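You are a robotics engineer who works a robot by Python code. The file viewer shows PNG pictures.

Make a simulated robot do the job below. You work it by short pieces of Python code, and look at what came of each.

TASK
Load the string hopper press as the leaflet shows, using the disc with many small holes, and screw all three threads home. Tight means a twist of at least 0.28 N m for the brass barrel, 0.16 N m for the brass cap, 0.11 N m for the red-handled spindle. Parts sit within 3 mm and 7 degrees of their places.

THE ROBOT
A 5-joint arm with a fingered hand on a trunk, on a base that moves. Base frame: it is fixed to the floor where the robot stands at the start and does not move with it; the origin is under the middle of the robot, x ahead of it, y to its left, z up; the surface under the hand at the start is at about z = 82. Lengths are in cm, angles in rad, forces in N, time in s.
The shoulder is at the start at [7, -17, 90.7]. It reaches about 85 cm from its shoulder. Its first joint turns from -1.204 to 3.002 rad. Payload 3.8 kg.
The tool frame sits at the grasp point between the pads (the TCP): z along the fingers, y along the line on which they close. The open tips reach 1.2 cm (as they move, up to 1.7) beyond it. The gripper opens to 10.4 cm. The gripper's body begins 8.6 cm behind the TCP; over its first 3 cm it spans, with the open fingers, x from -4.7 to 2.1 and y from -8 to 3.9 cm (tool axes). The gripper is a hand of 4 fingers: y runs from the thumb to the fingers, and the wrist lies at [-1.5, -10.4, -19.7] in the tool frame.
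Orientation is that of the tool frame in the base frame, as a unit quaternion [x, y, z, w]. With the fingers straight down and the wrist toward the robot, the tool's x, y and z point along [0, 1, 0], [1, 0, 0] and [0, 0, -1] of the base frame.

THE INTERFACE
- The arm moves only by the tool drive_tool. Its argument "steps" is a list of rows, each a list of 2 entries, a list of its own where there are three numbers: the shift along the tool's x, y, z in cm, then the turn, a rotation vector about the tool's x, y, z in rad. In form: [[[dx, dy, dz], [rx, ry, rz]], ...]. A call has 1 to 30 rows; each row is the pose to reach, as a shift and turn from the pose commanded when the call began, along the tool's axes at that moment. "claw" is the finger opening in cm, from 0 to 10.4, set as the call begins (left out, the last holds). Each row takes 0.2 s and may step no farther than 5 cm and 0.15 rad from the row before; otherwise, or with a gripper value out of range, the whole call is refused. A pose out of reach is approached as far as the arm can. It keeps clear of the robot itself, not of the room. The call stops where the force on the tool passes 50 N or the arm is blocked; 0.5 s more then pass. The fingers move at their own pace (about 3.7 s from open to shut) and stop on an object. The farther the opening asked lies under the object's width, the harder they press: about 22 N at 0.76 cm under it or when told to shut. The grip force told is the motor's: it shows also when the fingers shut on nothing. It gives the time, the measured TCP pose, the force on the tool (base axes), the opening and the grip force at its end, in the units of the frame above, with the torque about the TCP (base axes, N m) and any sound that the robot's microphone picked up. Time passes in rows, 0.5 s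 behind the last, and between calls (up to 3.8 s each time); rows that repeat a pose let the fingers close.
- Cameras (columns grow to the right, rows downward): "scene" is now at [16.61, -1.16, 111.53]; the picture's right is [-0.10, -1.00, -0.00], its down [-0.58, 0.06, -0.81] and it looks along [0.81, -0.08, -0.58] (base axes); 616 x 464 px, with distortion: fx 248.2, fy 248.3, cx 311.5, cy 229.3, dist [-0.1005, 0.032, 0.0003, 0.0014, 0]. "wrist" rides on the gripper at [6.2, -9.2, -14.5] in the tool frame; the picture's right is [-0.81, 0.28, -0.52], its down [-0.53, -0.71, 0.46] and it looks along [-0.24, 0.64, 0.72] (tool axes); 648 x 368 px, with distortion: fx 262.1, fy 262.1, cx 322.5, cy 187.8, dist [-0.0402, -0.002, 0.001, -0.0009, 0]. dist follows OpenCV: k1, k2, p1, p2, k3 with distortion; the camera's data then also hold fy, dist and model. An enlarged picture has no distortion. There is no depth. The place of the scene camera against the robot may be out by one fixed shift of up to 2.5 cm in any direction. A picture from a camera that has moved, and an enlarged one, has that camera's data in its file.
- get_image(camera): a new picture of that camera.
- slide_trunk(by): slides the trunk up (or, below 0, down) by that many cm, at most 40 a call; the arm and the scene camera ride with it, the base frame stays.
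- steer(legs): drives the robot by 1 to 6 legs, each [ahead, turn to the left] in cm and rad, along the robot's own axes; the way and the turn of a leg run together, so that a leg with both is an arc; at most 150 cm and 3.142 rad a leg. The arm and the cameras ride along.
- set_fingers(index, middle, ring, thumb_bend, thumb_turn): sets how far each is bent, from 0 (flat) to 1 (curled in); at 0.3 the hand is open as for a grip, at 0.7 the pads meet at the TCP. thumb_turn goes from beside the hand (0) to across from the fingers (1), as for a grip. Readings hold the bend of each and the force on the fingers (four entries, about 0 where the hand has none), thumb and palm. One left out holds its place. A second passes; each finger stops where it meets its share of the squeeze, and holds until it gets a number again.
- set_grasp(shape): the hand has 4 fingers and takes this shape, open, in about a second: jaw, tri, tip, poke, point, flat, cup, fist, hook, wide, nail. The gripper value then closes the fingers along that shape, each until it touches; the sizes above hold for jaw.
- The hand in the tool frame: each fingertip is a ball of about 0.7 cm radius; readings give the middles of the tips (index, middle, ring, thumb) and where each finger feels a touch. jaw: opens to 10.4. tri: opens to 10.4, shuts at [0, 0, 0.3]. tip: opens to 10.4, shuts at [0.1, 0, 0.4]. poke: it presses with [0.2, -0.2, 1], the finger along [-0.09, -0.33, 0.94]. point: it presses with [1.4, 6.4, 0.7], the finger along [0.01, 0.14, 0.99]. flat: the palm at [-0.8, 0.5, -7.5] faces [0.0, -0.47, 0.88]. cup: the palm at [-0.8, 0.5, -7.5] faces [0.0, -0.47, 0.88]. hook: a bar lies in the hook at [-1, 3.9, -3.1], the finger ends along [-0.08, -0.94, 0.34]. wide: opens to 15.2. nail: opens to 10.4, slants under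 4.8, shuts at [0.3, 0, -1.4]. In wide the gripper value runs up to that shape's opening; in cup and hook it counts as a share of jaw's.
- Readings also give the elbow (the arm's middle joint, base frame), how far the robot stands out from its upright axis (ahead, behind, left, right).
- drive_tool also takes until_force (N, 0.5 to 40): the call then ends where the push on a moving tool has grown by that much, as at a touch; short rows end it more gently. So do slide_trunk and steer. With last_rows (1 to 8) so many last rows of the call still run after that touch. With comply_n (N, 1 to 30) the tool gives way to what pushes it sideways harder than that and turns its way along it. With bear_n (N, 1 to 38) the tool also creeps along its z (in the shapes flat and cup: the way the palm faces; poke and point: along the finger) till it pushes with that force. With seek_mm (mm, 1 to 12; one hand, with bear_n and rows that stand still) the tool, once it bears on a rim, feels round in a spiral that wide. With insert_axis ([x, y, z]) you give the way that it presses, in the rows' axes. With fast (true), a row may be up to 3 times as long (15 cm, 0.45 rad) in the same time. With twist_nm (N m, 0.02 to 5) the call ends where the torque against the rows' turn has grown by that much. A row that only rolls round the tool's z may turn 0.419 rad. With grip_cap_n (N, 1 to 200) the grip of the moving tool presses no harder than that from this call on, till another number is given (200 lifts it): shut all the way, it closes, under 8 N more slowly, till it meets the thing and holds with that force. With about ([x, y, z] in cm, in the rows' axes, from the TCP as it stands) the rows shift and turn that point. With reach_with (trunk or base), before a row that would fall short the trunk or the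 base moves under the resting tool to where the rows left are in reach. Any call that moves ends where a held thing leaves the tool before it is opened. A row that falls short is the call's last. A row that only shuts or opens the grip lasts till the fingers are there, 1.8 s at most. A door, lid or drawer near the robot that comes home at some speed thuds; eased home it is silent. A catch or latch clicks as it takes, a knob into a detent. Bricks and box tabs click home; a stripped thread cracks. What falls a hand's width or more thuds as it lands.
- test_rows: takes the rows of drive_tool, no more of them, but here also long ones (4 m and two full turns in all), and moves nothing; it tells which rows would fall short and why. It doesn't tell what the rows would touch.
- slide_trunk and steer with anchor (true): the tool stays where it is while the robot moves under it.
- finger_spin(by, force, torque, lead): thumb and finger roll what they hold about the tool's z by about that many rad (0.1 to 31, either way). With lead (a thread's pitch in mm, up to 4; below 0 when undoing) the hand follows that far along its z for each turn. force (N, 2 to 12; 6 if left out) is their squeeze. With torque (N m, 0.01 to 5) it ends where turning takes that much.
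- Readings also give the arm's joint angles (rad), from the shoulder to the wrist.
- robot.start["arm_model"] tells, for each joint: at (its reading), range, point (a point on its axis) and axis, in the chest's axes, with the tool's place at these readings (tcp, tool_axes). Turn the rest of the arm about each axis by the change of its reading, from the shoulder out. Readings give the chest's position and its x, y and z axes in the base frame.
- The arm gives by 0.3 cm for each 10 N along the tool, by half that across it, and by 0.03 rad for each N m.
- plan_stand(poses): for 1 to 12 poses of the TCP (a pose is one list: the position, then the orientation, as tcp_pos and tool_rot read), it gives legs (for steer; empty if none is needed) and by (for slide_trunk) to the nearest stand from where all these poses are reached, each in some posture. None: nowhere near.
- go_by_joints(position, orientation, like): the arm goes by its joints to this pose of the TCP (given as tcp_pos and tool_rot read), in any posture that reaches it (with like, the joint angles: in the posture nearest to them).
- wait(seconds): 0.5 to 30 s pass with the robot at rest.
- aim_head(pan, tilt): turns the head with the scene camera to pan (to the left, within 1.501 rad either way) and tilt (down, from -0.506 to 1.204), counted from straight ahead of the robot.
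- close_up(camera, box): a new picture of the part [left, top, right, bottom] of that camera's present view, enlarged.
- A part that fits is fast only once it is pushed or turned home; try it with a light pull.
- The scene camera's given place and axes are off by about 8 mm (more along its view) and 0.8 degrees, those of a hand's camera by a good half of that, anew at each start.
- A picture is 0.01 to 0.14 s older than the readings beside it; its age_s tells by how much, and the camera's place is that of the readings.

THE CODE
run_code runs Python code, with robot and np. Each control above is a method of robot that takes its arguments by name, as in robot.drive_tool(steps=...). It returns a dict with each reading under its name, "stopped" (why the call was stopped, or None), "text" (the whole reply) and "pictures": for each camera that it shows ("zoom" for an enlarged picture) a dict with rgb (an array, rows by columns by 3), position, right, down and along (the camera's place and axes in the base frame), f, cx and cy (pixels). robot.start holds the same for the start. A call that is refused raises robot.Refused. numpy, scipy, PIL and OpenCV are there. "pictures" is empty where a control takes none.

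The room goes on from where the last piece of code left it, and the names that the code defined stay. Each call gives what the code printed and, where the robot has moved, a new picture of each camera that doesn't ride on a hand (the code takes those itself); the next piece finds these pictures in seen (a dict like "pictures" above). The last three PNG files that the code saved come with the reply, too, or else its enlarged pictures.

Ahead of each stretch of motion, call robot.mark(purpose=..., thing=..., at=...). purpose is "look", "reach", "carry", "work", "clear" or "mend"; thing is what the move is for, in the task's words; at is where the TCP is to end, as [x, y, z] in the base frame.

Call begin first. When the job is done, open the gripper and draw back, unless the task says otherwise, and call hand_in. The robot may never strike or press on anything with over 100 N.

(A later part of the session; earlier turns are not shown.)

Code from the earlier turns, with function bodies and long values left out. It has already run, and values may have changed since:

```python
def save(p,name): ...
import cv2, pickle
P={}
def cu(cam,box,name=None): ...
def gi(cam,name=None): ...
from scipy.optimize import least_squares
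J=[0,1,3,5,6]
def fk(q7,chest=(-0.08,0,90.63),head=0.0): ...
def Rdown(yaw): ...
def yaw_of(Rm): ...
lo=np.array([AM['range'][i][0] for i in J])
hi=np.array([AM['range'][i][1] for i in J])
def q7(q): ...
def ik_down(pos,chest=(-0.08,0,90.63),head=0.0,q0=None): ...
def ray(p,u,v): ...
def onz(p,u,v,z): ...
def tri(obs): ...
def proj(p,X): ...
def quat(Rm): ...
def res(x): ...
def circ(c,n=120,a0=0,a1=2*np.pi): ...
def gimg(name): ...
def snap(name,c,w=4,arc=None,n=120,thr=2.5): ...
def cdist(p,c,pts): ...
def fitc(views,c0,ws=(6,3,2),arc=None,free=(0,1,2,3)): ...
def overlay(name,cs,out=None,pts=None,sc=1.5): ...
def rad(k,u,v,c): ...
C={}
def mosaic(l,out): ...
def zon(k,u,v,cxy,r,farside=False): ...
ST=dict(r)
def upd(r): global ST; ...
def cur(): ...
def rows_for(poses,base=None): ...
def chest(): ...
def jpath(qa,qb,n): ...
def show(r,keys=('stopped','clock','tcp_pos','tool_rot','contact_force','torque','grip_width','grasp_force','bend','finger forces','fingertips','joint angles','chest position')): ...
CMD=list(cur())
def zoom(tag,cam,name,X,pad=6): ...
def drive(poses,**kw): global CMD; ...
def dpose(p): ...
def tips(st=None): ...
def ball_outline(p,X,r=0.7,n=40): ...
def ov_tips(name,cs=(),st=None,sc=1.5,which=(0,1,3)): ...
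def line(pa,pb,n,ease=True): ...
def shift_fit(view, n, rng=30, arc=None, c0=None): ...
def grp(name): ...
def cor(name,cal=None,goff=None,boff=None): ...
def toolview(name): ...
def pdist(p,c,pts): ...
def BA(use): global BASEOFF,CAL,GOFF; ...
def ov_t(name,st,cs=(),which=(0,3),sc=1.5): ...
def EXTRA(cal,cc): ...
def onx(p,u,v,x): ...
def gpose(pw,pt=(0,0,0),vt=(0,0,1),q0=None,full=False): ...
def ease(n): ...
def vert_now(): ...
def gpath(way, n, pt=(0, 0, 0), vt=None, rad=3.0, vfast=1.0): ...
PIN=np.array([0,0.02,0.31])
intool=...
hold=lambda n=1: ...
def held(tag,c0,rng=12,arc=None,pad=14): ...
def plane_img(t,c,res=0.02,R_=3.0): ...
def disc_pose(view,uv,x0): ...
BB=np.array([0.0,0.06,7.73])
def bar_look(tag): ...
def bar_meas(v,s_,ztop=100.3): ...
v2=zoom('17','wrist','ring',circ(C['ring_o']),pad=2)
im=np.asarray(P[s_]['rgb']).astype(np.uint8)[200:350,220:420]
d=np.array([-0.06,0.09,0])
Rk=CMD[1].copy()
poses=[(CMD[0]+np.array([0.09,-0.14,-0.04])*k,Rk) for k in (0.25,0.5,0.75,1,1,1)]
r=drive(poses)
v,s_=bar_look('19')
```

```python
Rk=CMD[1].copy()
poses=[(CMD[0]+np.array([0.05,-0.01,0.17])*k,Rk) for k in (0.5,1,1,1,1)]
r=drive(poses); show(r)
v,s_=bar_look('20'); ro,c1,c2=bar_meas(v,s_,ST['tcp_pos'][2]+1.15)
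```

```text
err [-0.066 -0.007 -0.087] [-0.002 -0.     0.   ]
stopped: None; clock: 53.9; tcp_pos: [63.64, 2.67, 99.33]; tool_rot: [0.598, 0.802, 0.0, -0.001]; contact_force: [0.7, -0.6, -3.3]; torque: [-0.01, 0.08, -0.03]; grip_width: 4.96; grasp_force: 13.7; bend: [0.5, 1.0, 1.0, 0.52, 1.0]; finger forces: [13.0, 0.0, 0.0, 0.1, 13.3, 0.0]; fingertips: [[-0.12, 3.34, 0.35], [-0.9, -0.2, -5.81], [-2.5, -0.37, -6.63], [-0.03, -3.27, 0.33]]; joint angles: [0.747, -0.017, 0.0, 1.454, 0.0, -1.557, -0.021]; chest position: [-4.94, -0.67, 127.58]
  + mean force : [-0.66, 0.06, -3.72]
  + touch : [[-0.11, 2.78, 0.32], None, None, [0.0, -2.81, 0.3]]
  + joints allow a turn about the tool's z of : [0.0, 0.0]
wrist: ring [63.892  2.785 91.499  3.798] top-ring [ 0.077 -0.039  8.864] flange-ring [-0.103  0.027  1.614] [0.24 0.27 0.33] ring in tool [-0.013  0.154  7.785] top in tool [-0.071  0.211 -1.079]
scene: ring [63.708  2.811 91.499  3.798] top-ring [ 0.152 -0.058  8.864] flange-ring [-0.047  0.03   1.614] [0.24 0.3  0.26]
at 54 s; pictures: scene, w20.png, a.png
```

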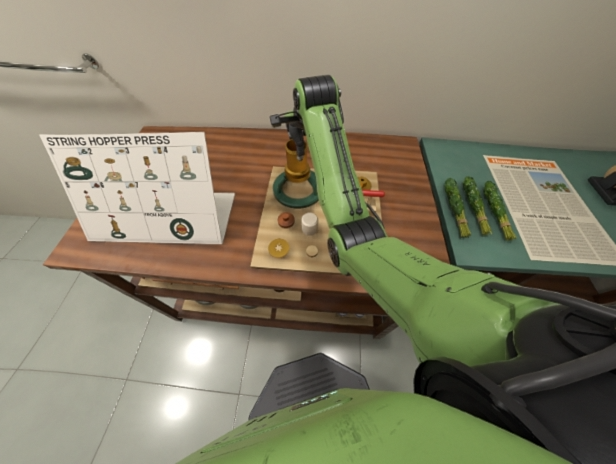

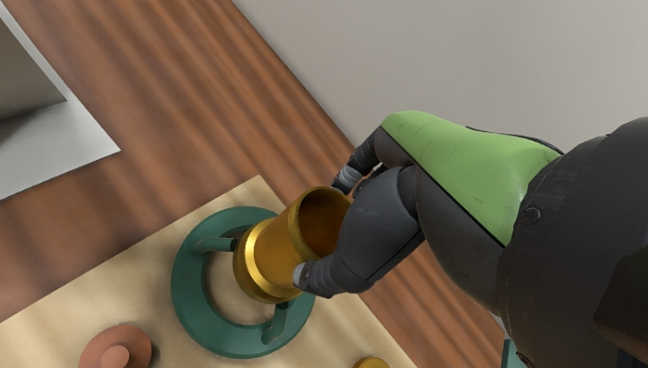

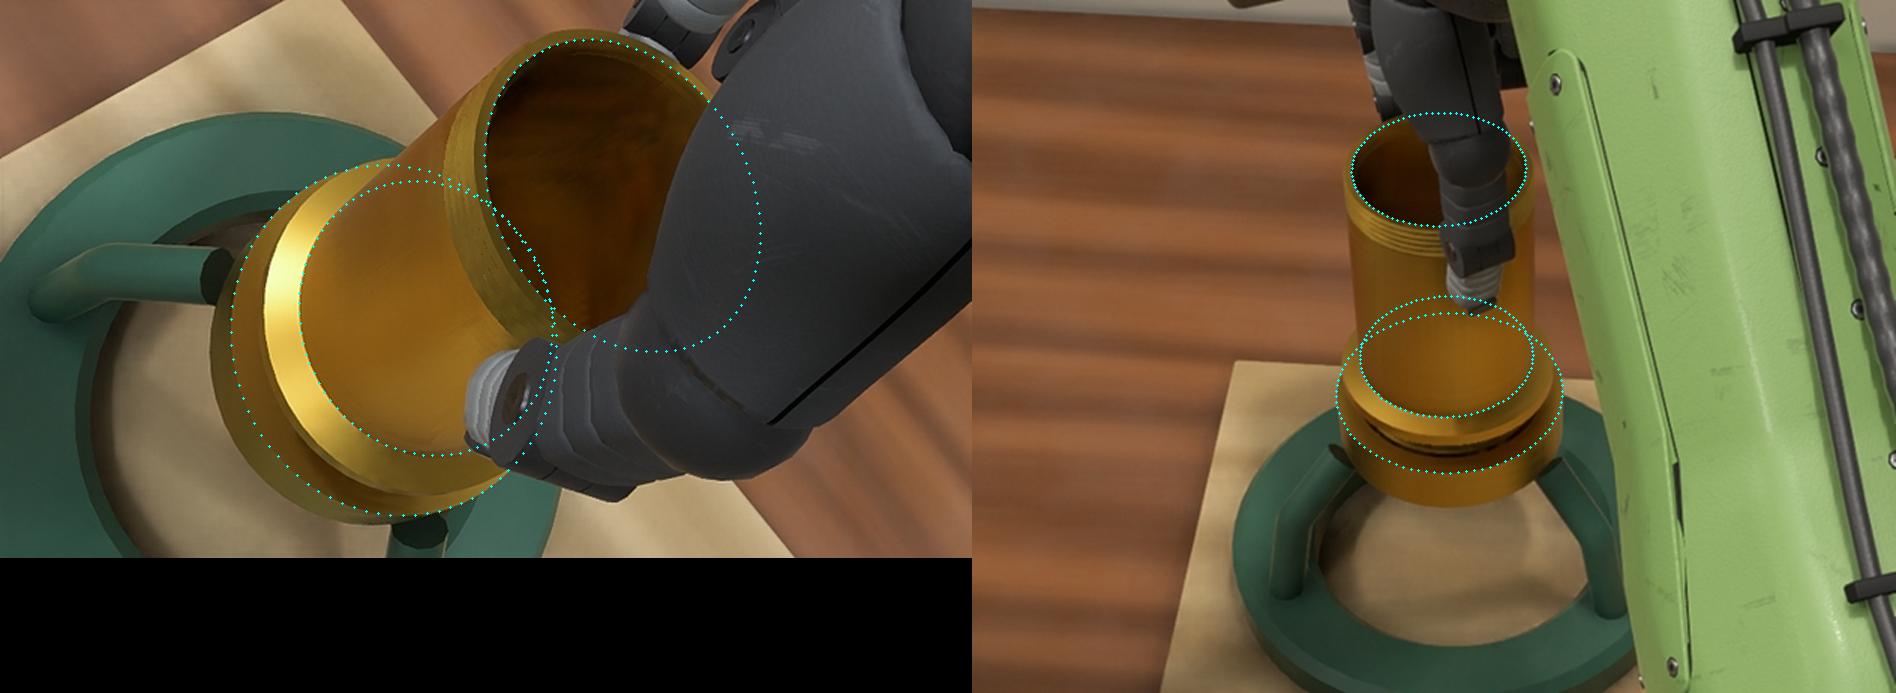

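```python
Rk=CMD[1].copy()
poses=[(CMD[0]+np.array([0.07,0.01,0.07])*k,Rk) for k in (0.5,1,1,1,1)]
r=drive(poses); show(r,('tcp_pos','torque','joint angles'))
v,s_=bar_look('21'); ro,c1,c2=bar_meas(v,s_,ST['tcp_pos'][2]+1.15)
```

```text
err [ 0.067  0.095 -0.017] [-0.001 -0.003 -0.   ]
tcp_pos: [63.82, 2.78, 99.44]; torque: [-0.02, 0.0, -0.01]; joint angles: [0.749, -0.017, 0.0, 1.454, 0.0, -1.557, -0.021]
  + mean force : [-0.02, -0.1, -4.79]
  + touch : [[-0.12, 2.75, 0.41], None, None, [0.03, -2.8, 0.25]]
  + joints allow a turn about the tool's z of : [0.0, 0.0]
wrist: ring [63.772  2.878 91.499  3.798] top-ring [ 0.086 -0.016  9.051] flange-ring [ 0.037 -0.073  1.801] [0.24 0.22 0.22] ring in tool [0.025 0.04  7.887] top in tool [-0.003  0.112 -1.163]
scene: ring [63.704  2.808 91.499  3.798] top-ring [ 0.074 -0.028  9.051] flange-ring [ 0.023 -0.064  1.801] [0.24 0.17 0.23]
at 55 s; pictures: scene, w21.png, a.png
```

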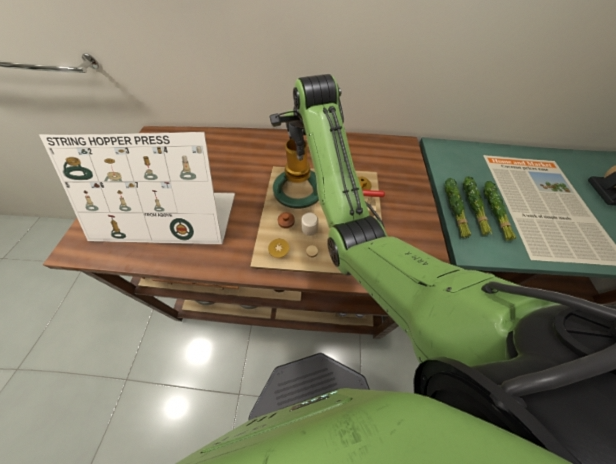

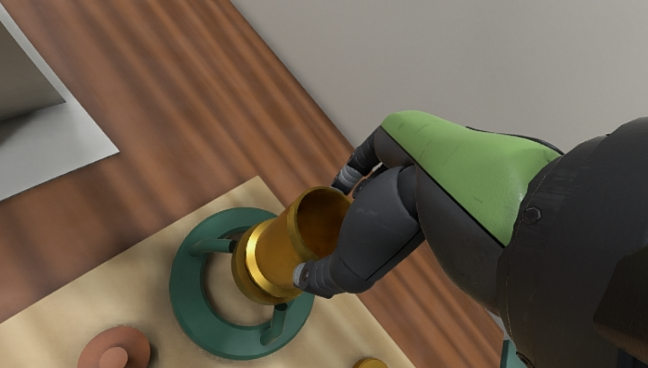

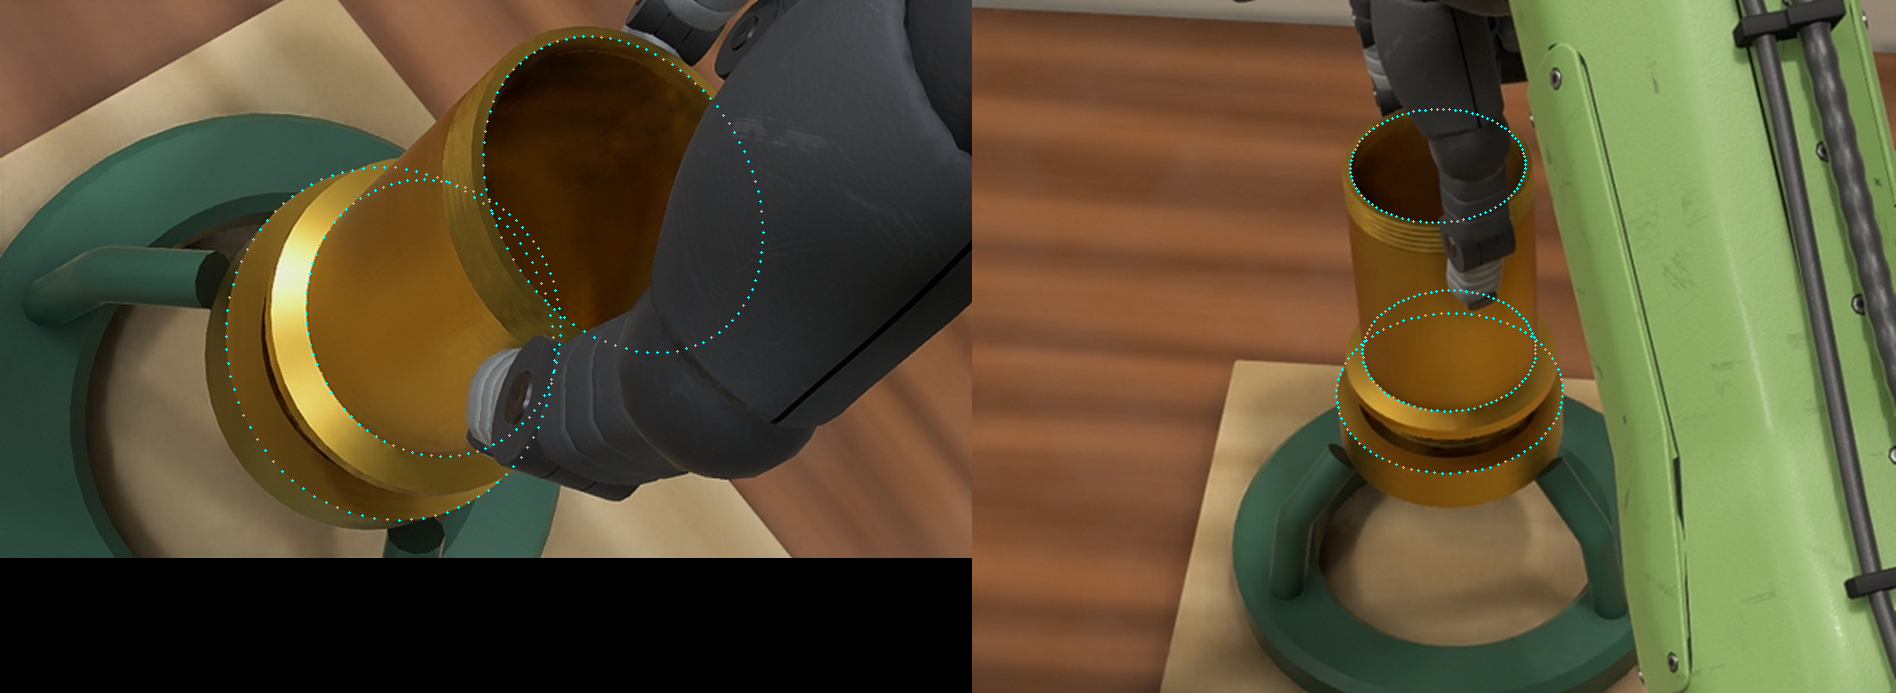

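```python
Rk=CMD[1].copy(); d=np.array([0.0,0.055,0])
poses=[(CMD[0]+d+[0,0,-dz],Rk) for dz in (0.04,0.1,0.2,0.3,0.45,0.6,0.8,1.0,1.2,1.4)]
r=drive(poses,until_force=5); show(r,('stopped','tcp_pos','contact_force','torque','joint angles'))
v,s_=bar_look('22'); ro,c1,c2=bar_meas(v,s_,ST['tcp_pos'][2]+1.15)
```

```text
stopped: stopped in row 7: the force on the tool changed by as much as was asked; the commanded pose now lies on the row's line, as far along as the tool got; tcp_pos: [63.81, 2.74, 99.22]; contact_force: [0.1, -0.8, -1.5]; torque: [-0.01, -0.05, 0.0]; joint angles: [0.747, -0.019, 0.0, 1.45, 0.0, -1.55, -0.021]
  + touch : [[-0.02, 2.86, 0.41], None, None, [-0.03, -2.91, 0.28]]
  + joints allow a turn about the tool's z of : [0.0, 0.0]
  + stopped in row 7 : the force on the tool changed by as much as was asked; the commanded pose now lies on the row's line, as far along as the tool got
wrist: ring [63.745  2.831 91.499  3.798] top-ring [-0.197  0.022  9.17 ] flange-ring [-0.098 -0.038  1.92 ] [0.24 0.25 0.23] ring in tool [-0.029  0.083  7.792] top in tool [ 0.063 -0.078 -1.377]
scene: ring [63.706  2.816 91.499  3.798] top-ring [-0.354 -0.024  9.17 ] flange-ring [-0.283 -0.066  1.92 ] [0.22 0.18 0.2 ]
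at 57 s; pictures: scene, w22.png, a.png
```

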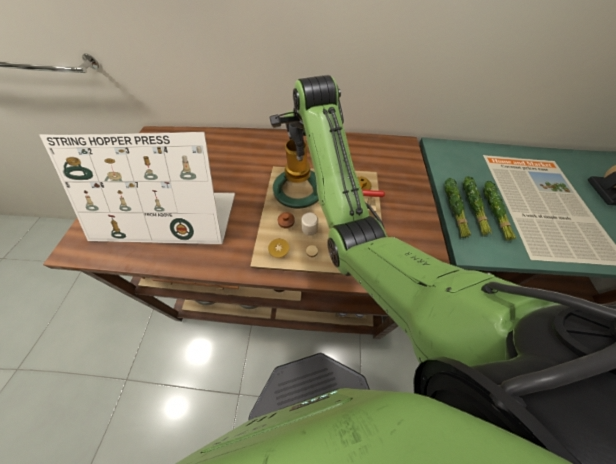

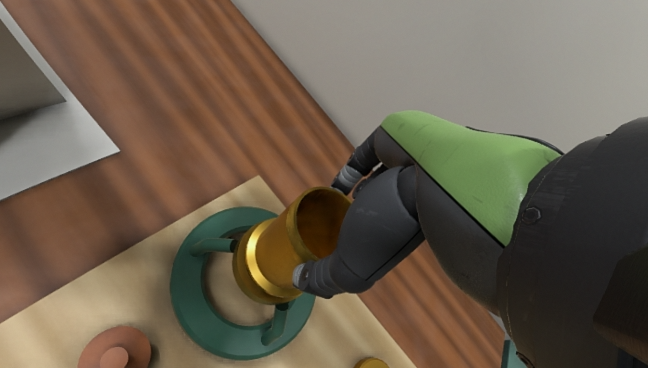

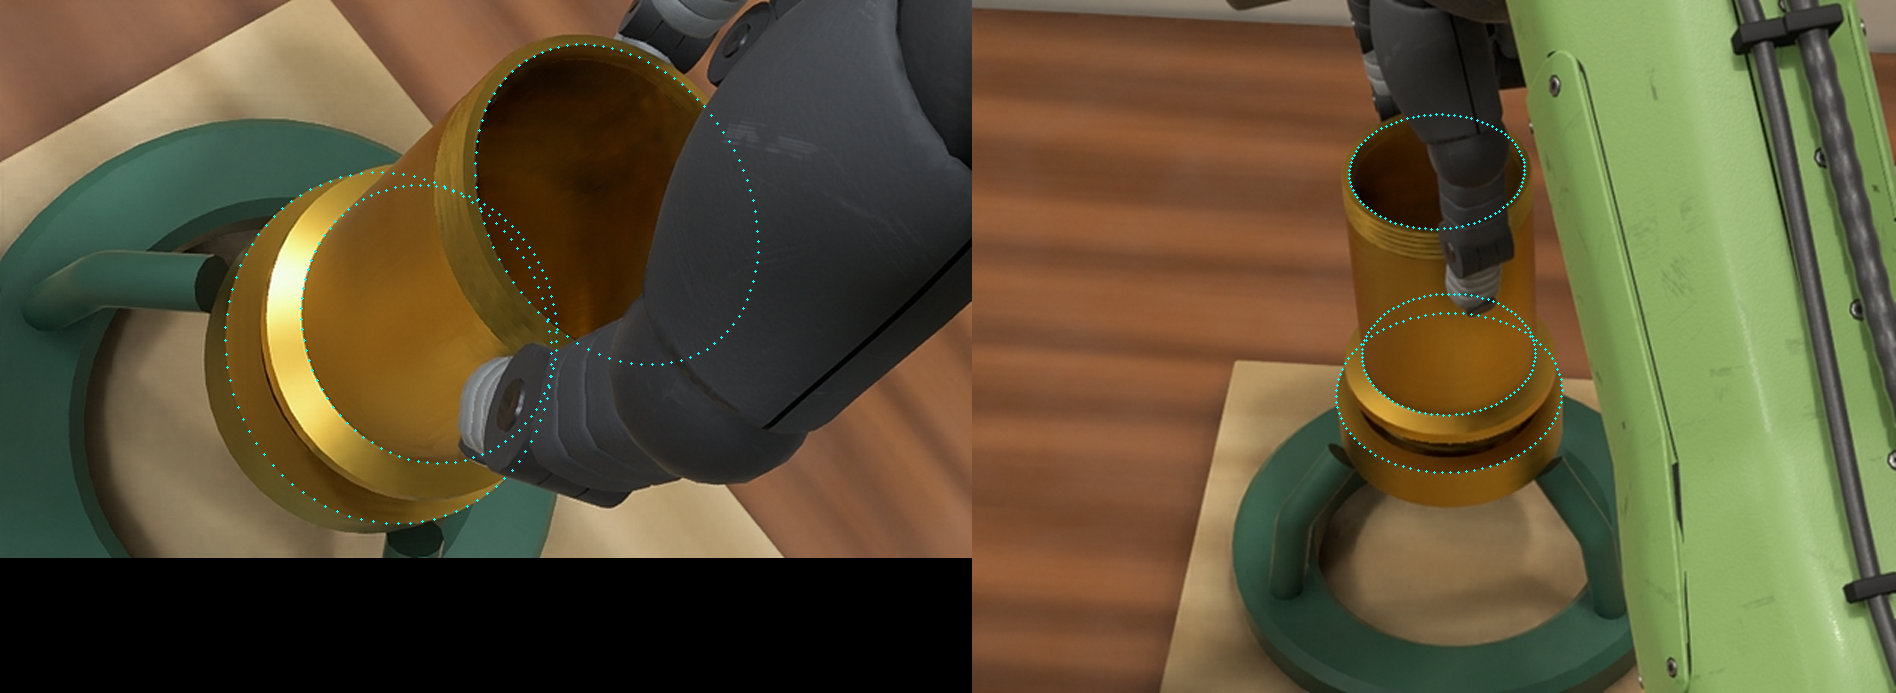

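```python
robot.mark(purpose='work',thing='brass barrel',at=[63.8,2.8,99.0])
def spin(**kw):
    global CMD
    r=upd(robot.finger_spin(**kw)); CMD=list(cur()); return r
r=spin(by=0.8,force=6,lead=2,torque=0.2); print(r['text'])
v,s_=bar_look('23'); ro,c1,c2=bar_meas(v,s_,100.2)
```

```text
clock: 63.9
tcp_pos: [63.81, 2.76, 99.17]
tool_rot: [0.598, 0.802, 0.001, -0.001]
contact_force: [-0.1, 0.9, -0.6]
torque: [0.02, 0.0, 0.01]
grip_width: 7.08
grasp_force: 0.0
shape: tip
bend: [0.48, 0.96, 0.98, 0.37, 1.0]
finger forces: [0.0, 0.1, 0.0, 0.0, 0.0, 0.1]
fingertips: [[0.91, 3.54, 0.37], [-0.85, -0.36, -5.22], [-2.56, -0.67, -6.02], [-0.96, -3.66, 0.34]]
joint angles: [0.745, -0.017, 0.0, 1.449, 0.0, -1.548, -0.021]
elbow: [30.23, -8.16, 105.0]
trunk travel left (down, up): [-72.9, 21.1]
robot x, y, heading: [-4.89, -0.73, 0.259]
stands out: [72.9, 27.2, 30.9, 30.9]
chest position: [-5.11, -0.81, 127.74]
chest axes: [[0.9663, 0.2575, 0.0], [-0.2575, 0.9663, 0.0001], [0.0, -0.0001, 1.0]]
head pan, tilt: [-0.298, 1.0]
fingers rolled: 0.803
strokes: 3
wrist: ring [63.938  2.853 91.499  3.798] top-ring [0.008 0.01  8.64 ] flange-ring [-0.06   0.017  1.39 ] [0.25 0.24 0.22] ring in tool [-0.033  0.048  7.653] top in tool [-0.016  0.058 -0.986]
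scene: ring [63.717  2.815 91.499  3.798] top-ring [ 0.014 -0.016  8.64 ] flange-ring [-0.079  0.004  1.39 ] [0.16 0.19 0.25]
at 64 s; pictures: scene, w23.png, a.png
```

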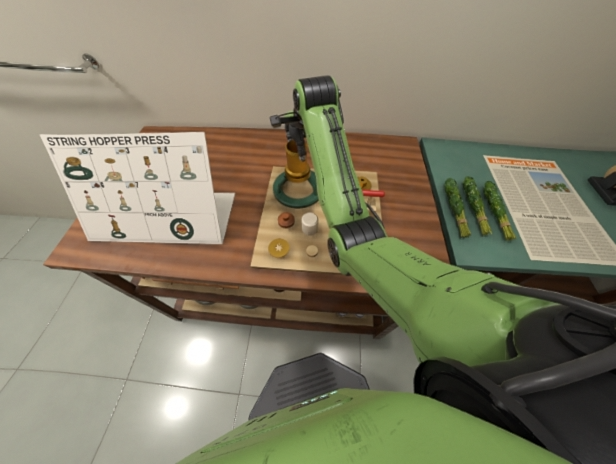

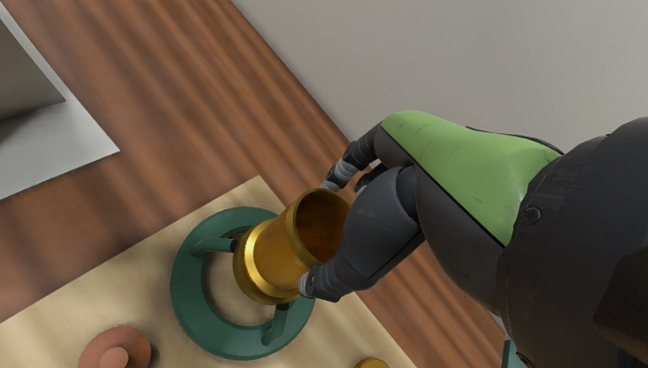

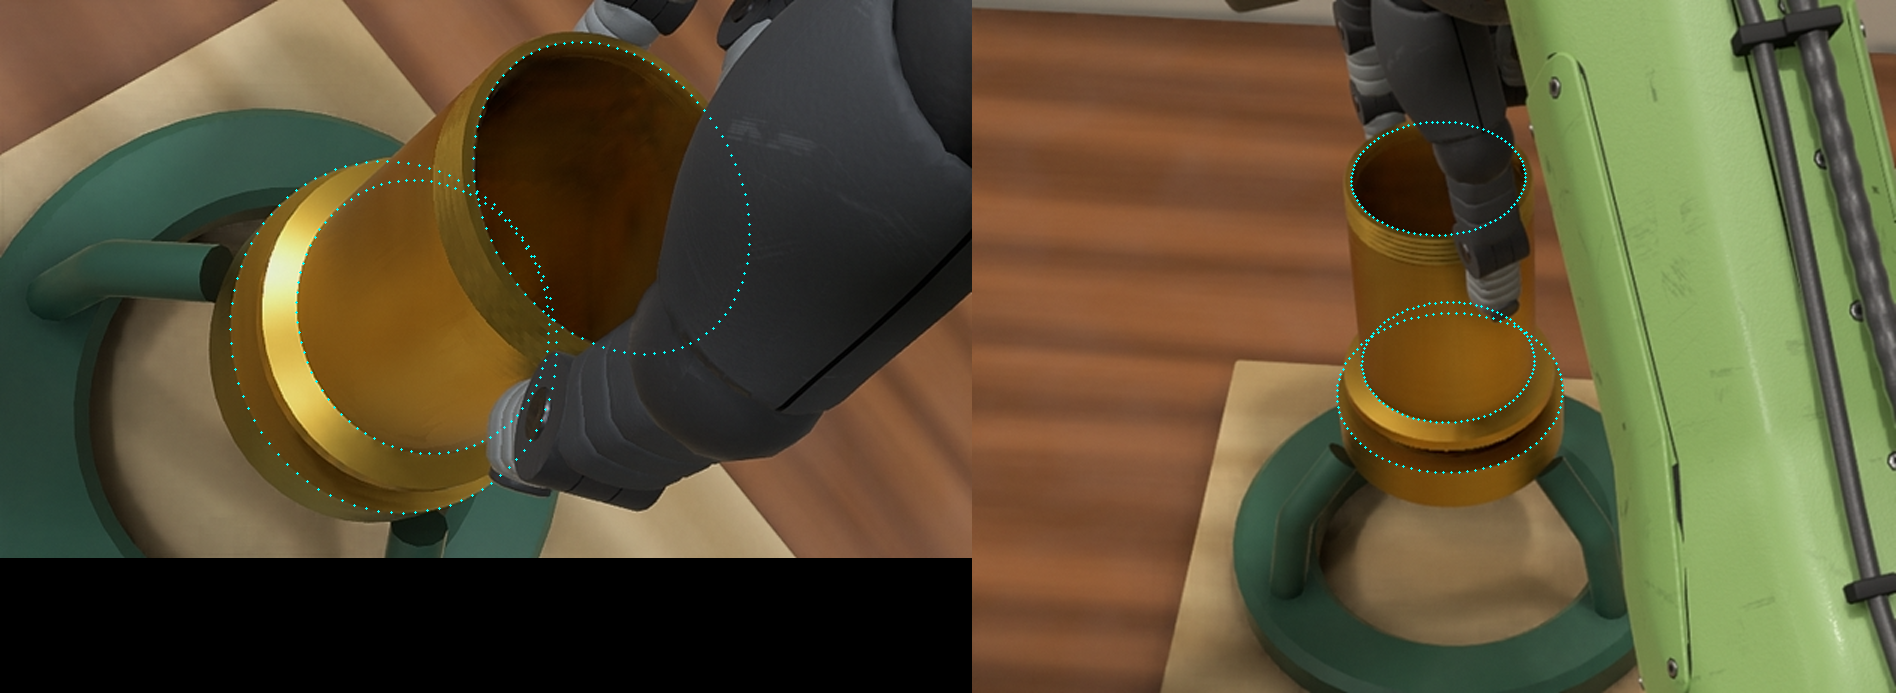

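```python
r=spin(by=9,force=7,lead=2.5,torque=0.2); show(r,('stopped','clock','tcp_pos','contact_force','torque','fingertips'))
v,s_=bar_look('24'); ro,c1,c2=bar_meas(v,s_,ST['tcp_pos'][2]+1.0)
```

```text
stopped: None; clock: 98.4; tcp_pos: [63.62, 2.72, 98.83]; contact_force: [-0.6, 0.8, 0.2]; torque: [0.0, 0.0, 0.0]; fingertips: [[0.64, 3.72, 0.42], [-0.89, -0.36, -5.1], [-2.52, -0.73, -5.95], [-0.79, -3.83, 0.17]]
  + mean force : [0.36, -0.15, 0.16]
  + fingers rolled : 8.988
  + strokes : 16
wrist: ring [63.967  2.85  91.499  3.798] top-ring [-0.04   0.014  8.332] flange-ring [-0.088  0.017  1.082] [0.25 0.21 0.26] ring in tool [-0.072  0.099  7.359] top in tool [-0.04   0.085 -0.973]
scene: ring [63.718  2.819 91.499  3.798] top-ring [-0.079 -0.017  8.332] flange-ring [-0.15   0.006  1.082] [0.21 0.18 0.21]
at 98 s; pictures: scene, w24.png, a.png
```

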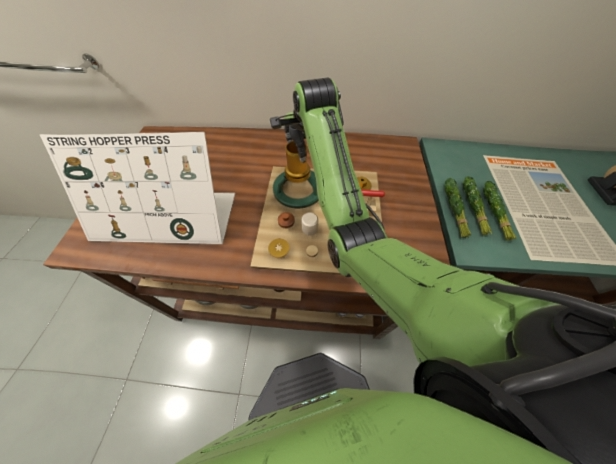

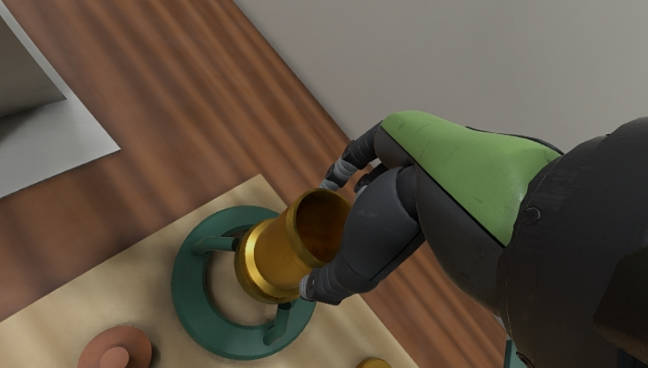

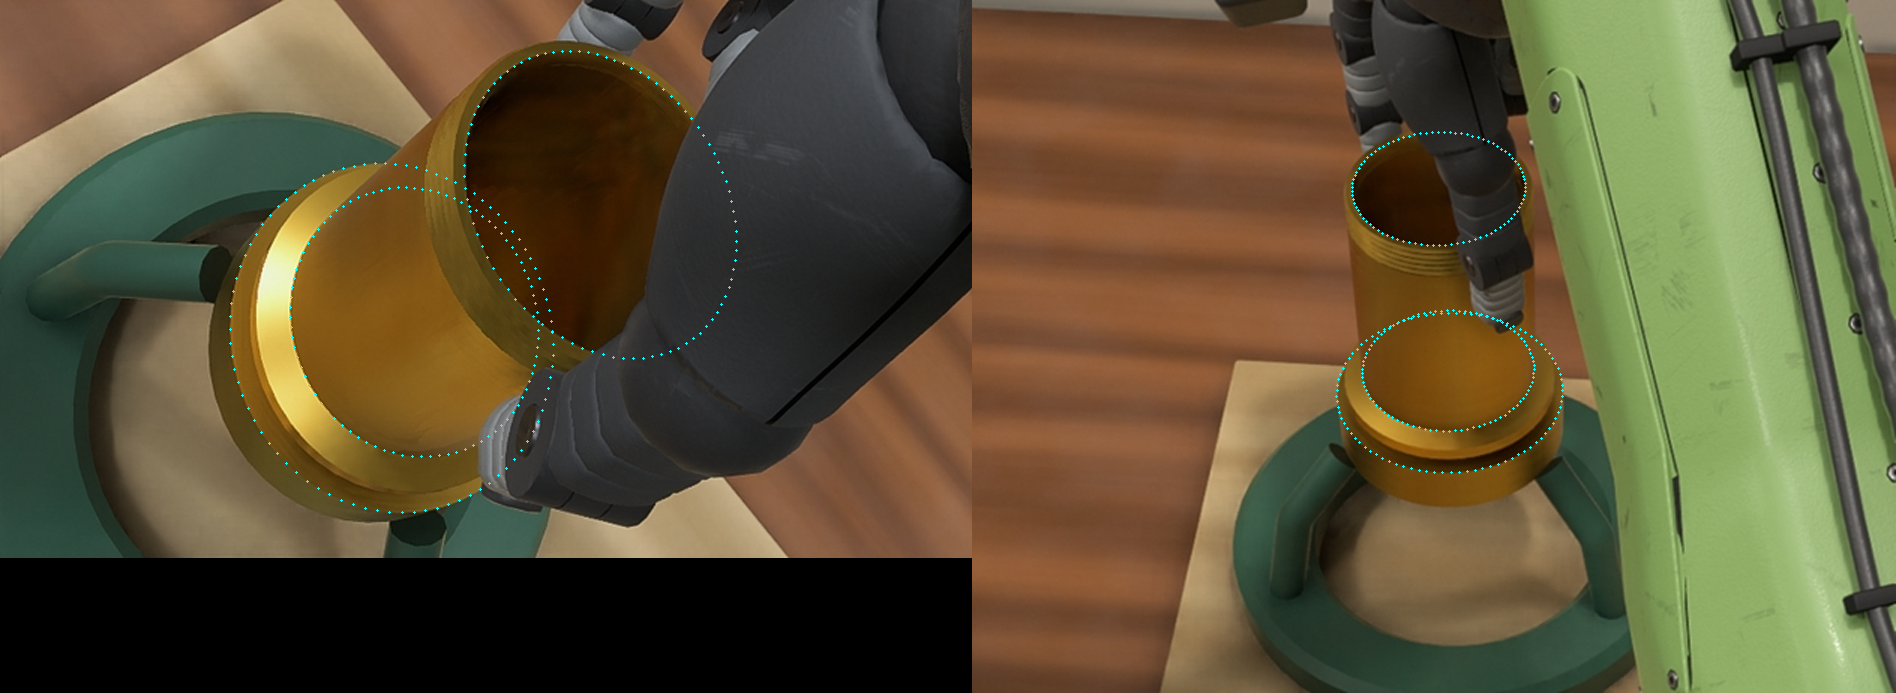

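```python
r=spin(by=14,force=10,lead=2.7,torque=0.37); print(r['text'])
v,s_=bar_look('25'); ro,c1,c2=bar_meas(v,s_,ST['tcp_pos'][2]+1.0)
```

```text
clock: 128.0
tcp_pos: [63.73, 2.61, 98.62]
tool_rot: [0.599, 0.801, 0.001, 0.0]
contact_force: [0.1, 0.6, 0.6]
mean force: [0.59, 0.67, 0.1]
torque: [0.01, -0.01, 0.01]
grip_width: 5.13
grasp_force: 10.7
shape: tip
bend: [0.49, 1.0, 1.0, 0.51, 1.0]
finger forces: [9.7, 0.0, 0.0, 0.1, 9.1, 0.0]
fingertips: [[0.02, 3.32, 0.39], [-0.88, -0.27, -5.72], [-2.45, -0.62, -6.44], [0.04, -3.36, 0.36]]
touch: [[-0.14, 2.86, 0.42], -, -, [-0.13, -2.91, 0.27]]
joint angles: [0.737, -0.017, 0.0, 1.442, 0.0, -1.532, -0.019]
elbow: [30.1, -8.17, 104.28]
trunk travel left (down, up): [-72.9, 21.1]
robot x, y, heading: [-4.89, -0.73, 0.259]
stands out: [72.8, 27.2, 30.9, 30.9]
chest position: [-5.09, -0.81, 127.74]
chest axes: [[0.9664, 0.2572, -0.0002], [-0.2572, 0.9664, 0.0001], [0.0002, 0.0, 1.0]]
head pan, tilt: [-0.298, 1.0]
fingers rolled: 5.829
strokes: 11
stopped: the wrist has no room to roll
wrist: ring [63.955  2.664 91.499  3.798] top-ring [0.008 0.009 8.033] flange-ring [-0.058  0.009  0.783] [0.22 0.21 0.25] ring in tool [-0.167  0.089  6.969] top in tool [-0.148  0.106 -1.064]
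scene: ring [63.812  2.703 91.499  3.798] top-ring [ 0.039 -0.008  8.033] flange-ring [-0.057  0.01   0.783] [0.23 0.22 0.22]
at 128 s; pictures: scene, w25.png, a.png
```

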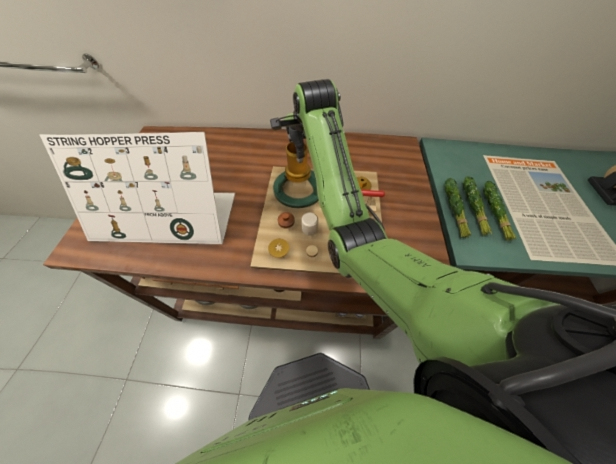

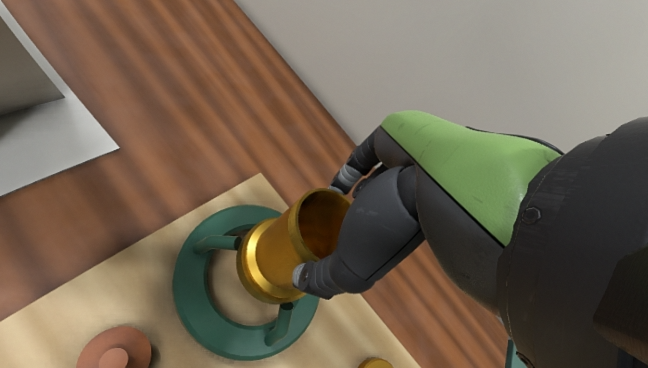

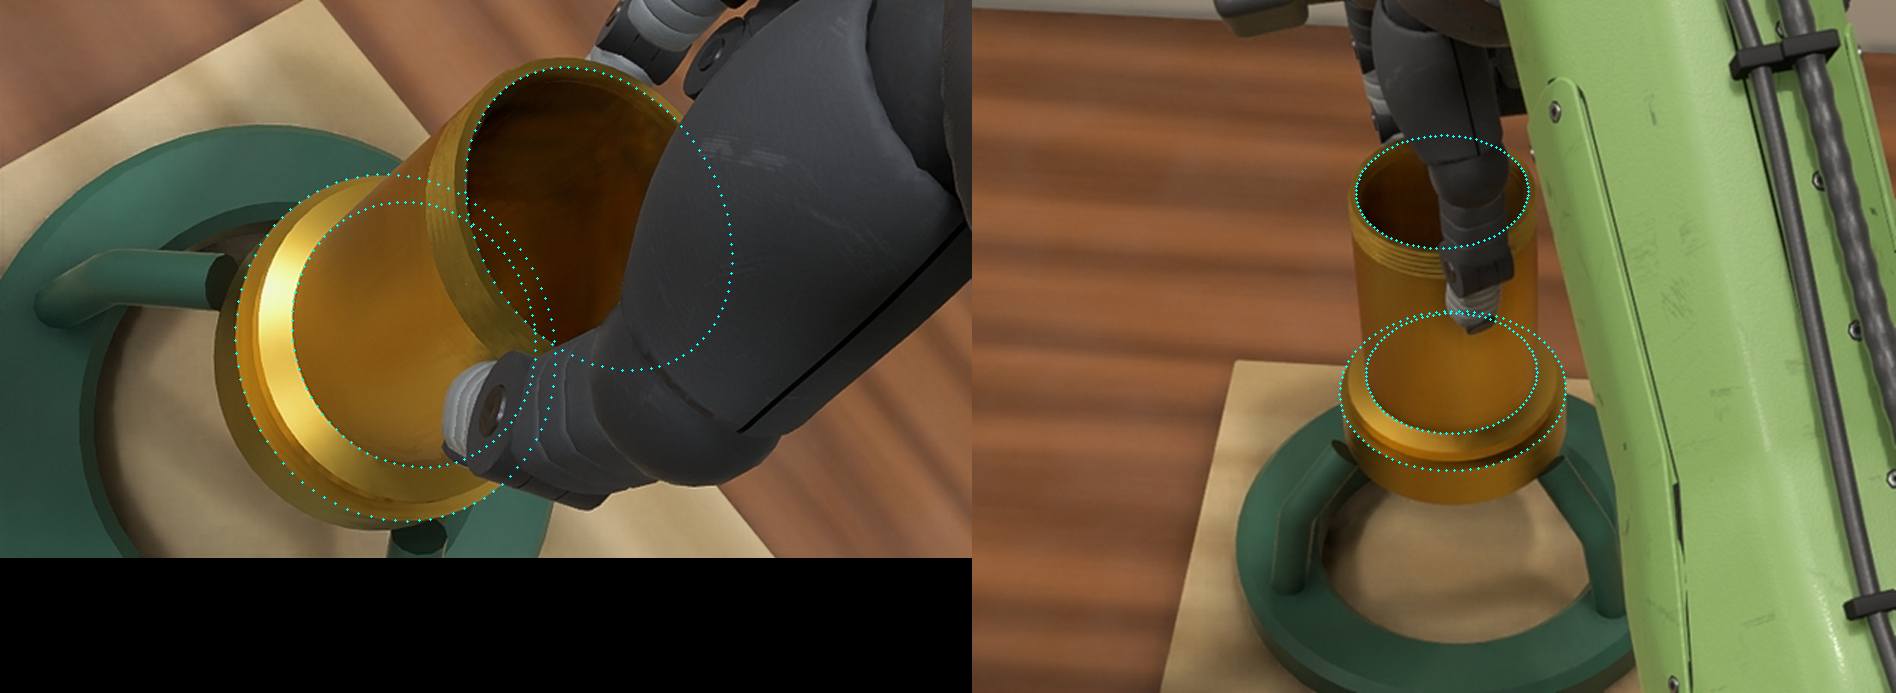

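```python
def hpose(pw,psi,pt=(0,0,0.35),q0=None,full=False):
    c,h=chest(); pt=np.array(pt,float); yd=np.array([np.cos(psi),np.sin(psi),0])
    def f(q):
        p,Rm=fk(q7(q),c,h); return np.r_[p+Rm@pt-pw,30*(Rm[:,1]-yd)]
    s=least_squares(f,np.array(ST['joint angles'])[J] if q0 is None else q0,bounds=(lo,hi))
    if np.linalg.norm(s.fun)>0.05: print('IK residual',s.fun,s.x)
    o=fk(q7(s.x),c,h); return (o,s.x) if full else o
def twist_poses(dpsi,n,pt):
    pw=CMD[0]+CMD[1]@np.array(pt); psi=yaw_of(CMD[1]); p0,Rm0=hpose(pw,psi,pt); out=[]
    for k in np.linspace(0,1,n+1)[1:]:
        p,Rm=hpose(pw,psi+dpsi*k,pt); Rm=Rm@Rm0.T@CMD[1]; out.append((pw-Rm@np.array(pt),Rm))
    return out
KS=('stopped','tcp_pos','contact_force','torque','grasp_force','finger forces','fingertips','joint angles')
PC=(-0.1,0,0.36)
poses=hold(2)+twist_poses(-0.16,8,PC)
print(rows_for(poses)[-1]); tt=robot.test_rows(steps=rows_for(poses))['text']; print(tt)
r=drive(poses,claw=4.2,grip_cap_n=20,twist_nm=0.34); show(r,KS); print(yaw_of(cur()[1]))
v,s_=bar_look('26')
```

```text
[[-0.039959003996029446, 0.009624463477870564, -0.008649498344117029], [-0.008808588286060307, 0.10722614702205947, 0.1600066242472954]]
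every row is in reach
fingertips at the last pose, as now bent (base frame): [[67.1, 3.1, 98.1], [63.7, 1.1, 104.2], [63.6, -0.6, 104.7], [60.5, 2.3, 98.2]]
err [ 0.019  0.056 -0.009] [-0.002 -0.005  0.011]
stopped: None; tcp_pos: [63.77, 2.63, 98.62]; contact_force: [1.2, 1.2, 2.0]; torque: [0.01, 0.02, 0.39]; grasp_force: 17.6; finger forces: [16.4, 0.1, 0.1, 0.1, 15.6, 0.0]; fingertips: [[0.01, 3.26, 0.4], [-0.83, -0.13, -5.94], [-2.51, -0.42, -6.66], [0.08, -3.29, 0.33]]; joint angles: [0.721, -0.007, 0.0, 1.463, 0.0, -1.525, 0.162]
  + touch : [[-0.02, 2.74, 0.38], None, None, [0.11, -2.84, 0.24]]
  + joints allow a turn about the tool's z of : [0.0, 0.0]
0.1371583915694177
at 132 s; pictures: scene, w26.png, a.png
```

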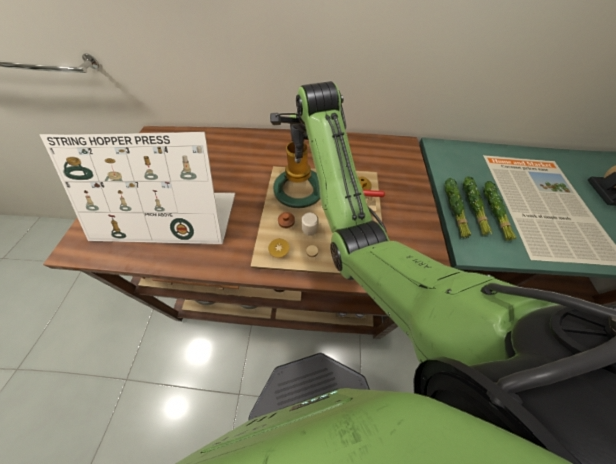

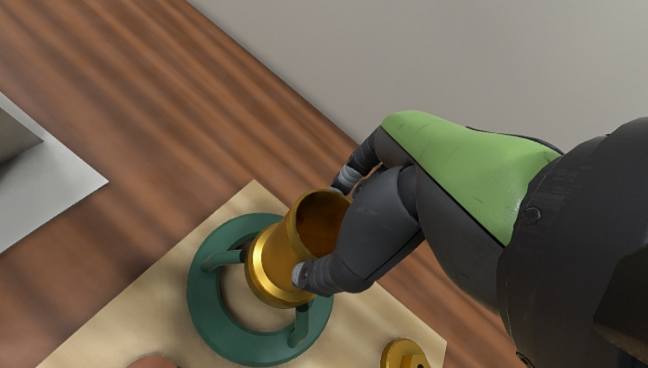

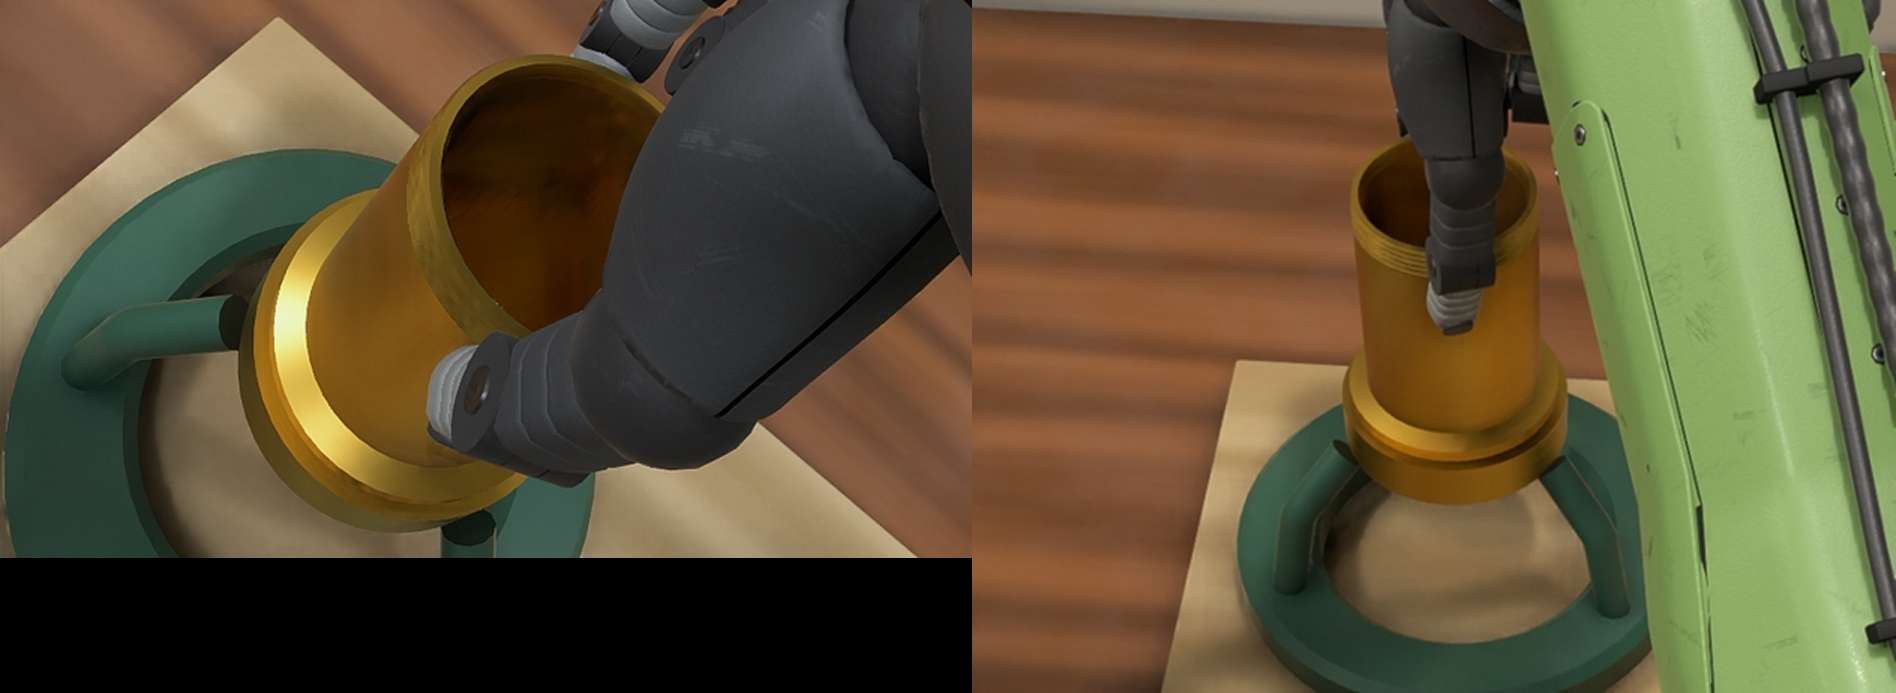

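```python
robot.mark(purpose='clear',thing='brass barrel',at=[63.8,2.6,102])
r=drive(hold(3),claw=7.2); show(r,('stopped','torque','grip_width'))
dc_=C['dough'][:3].copy()
robot.mark(purpose='reach',thing='dough',at=[dc_[0],dc_[1],88.2])
p0=CMD[0]+CMD[1]@PIN
poses=gpath([[p0[0],p0[1],103.2],[52,0.5,102],[dc_[0],dc_[1],95],[dc_[0],dc_[1],87.85]],20,PIN,[0,0,1],rad=3,vfast=3)
tt=robot.test_rows(steps=rows_for(poses))['text']; print(tt)
print(np.array([p for p,_ in poses])[:9])
```

```text
err [ 0.173 -0.004 -0.196] [ 0.003 -0.001 -0.002]
stopped: None; torque: [-0.02, 0.0, 0.03]; grip_width: 7.45
  + mean force : [0.0, 0.35, 0.27]
  + joints allow a turn about the tool's z of : [0.0, 0.0]
every row is in reach
fingertips at the last pose, as now bent (base frame): [[52.2, 1.2, 87.7], [48.0, -1.1, 92.9], [48.3, -2.7, 93.8], [43.9, -1.6, 87.9]]
[[ 63.818   2.595  99.28 ]
 [ 63.818   2.598 100.225]
 [ 63.798   2.598 101.385]
 [ 63.296   2.511 102.616]
 [ 61.935   2.271 103.216]
 [ 60.264   1.976 103.15 ]
 [ 58.467   1.658 102.968]
 [ 56.57    1.319 102.775]
 [ 54.607   0.966 102.564]]
at 134 s; pictures: scene
```

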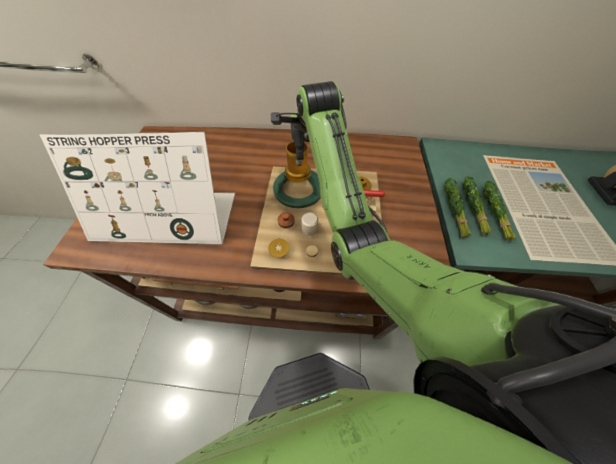

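```python
r=drive(poses,claw=6.6); show(r,('stopped','tcp_pos','contact_force','fingertips'))
t=held('27',[0,0,-.35,2.3],pad=20)
c,E,e=shift_fit('w27_held','dough',rng=14); print(c,e,intool('w27_held',c))
zoom('27','wrist','pist',circ(C['pist'])); s_=zoom('27','scene','stand',circ([63.8,2.8,93,4]))
mosaic([overlay('w27_held',[c]),overlay(s_,[])],'a.png')
```

```text
err [0.016 0.027 0.07 ] [0.001 0.002 0.002]
stopped: None; tcp_pos: [48.12, -0.24, 88.23]; contact_force: [-0.4, 0.1, 0.4]; fingertips: [[-0.05, 3.96, 0.38], [-0.9, -0.44, -4.7], [-2.51, -0.67, -5.68], [0.04, -4.1, 0.37]]
  + joints allow a turn about the tool's z of : [0.0, 0.0]
[48.21  -0.274 88.568  1.896] 0.22720432122434253 [-0.115 -0.037 -0.339]
at 139 s; pictures: scene, w27.png, a.png
```

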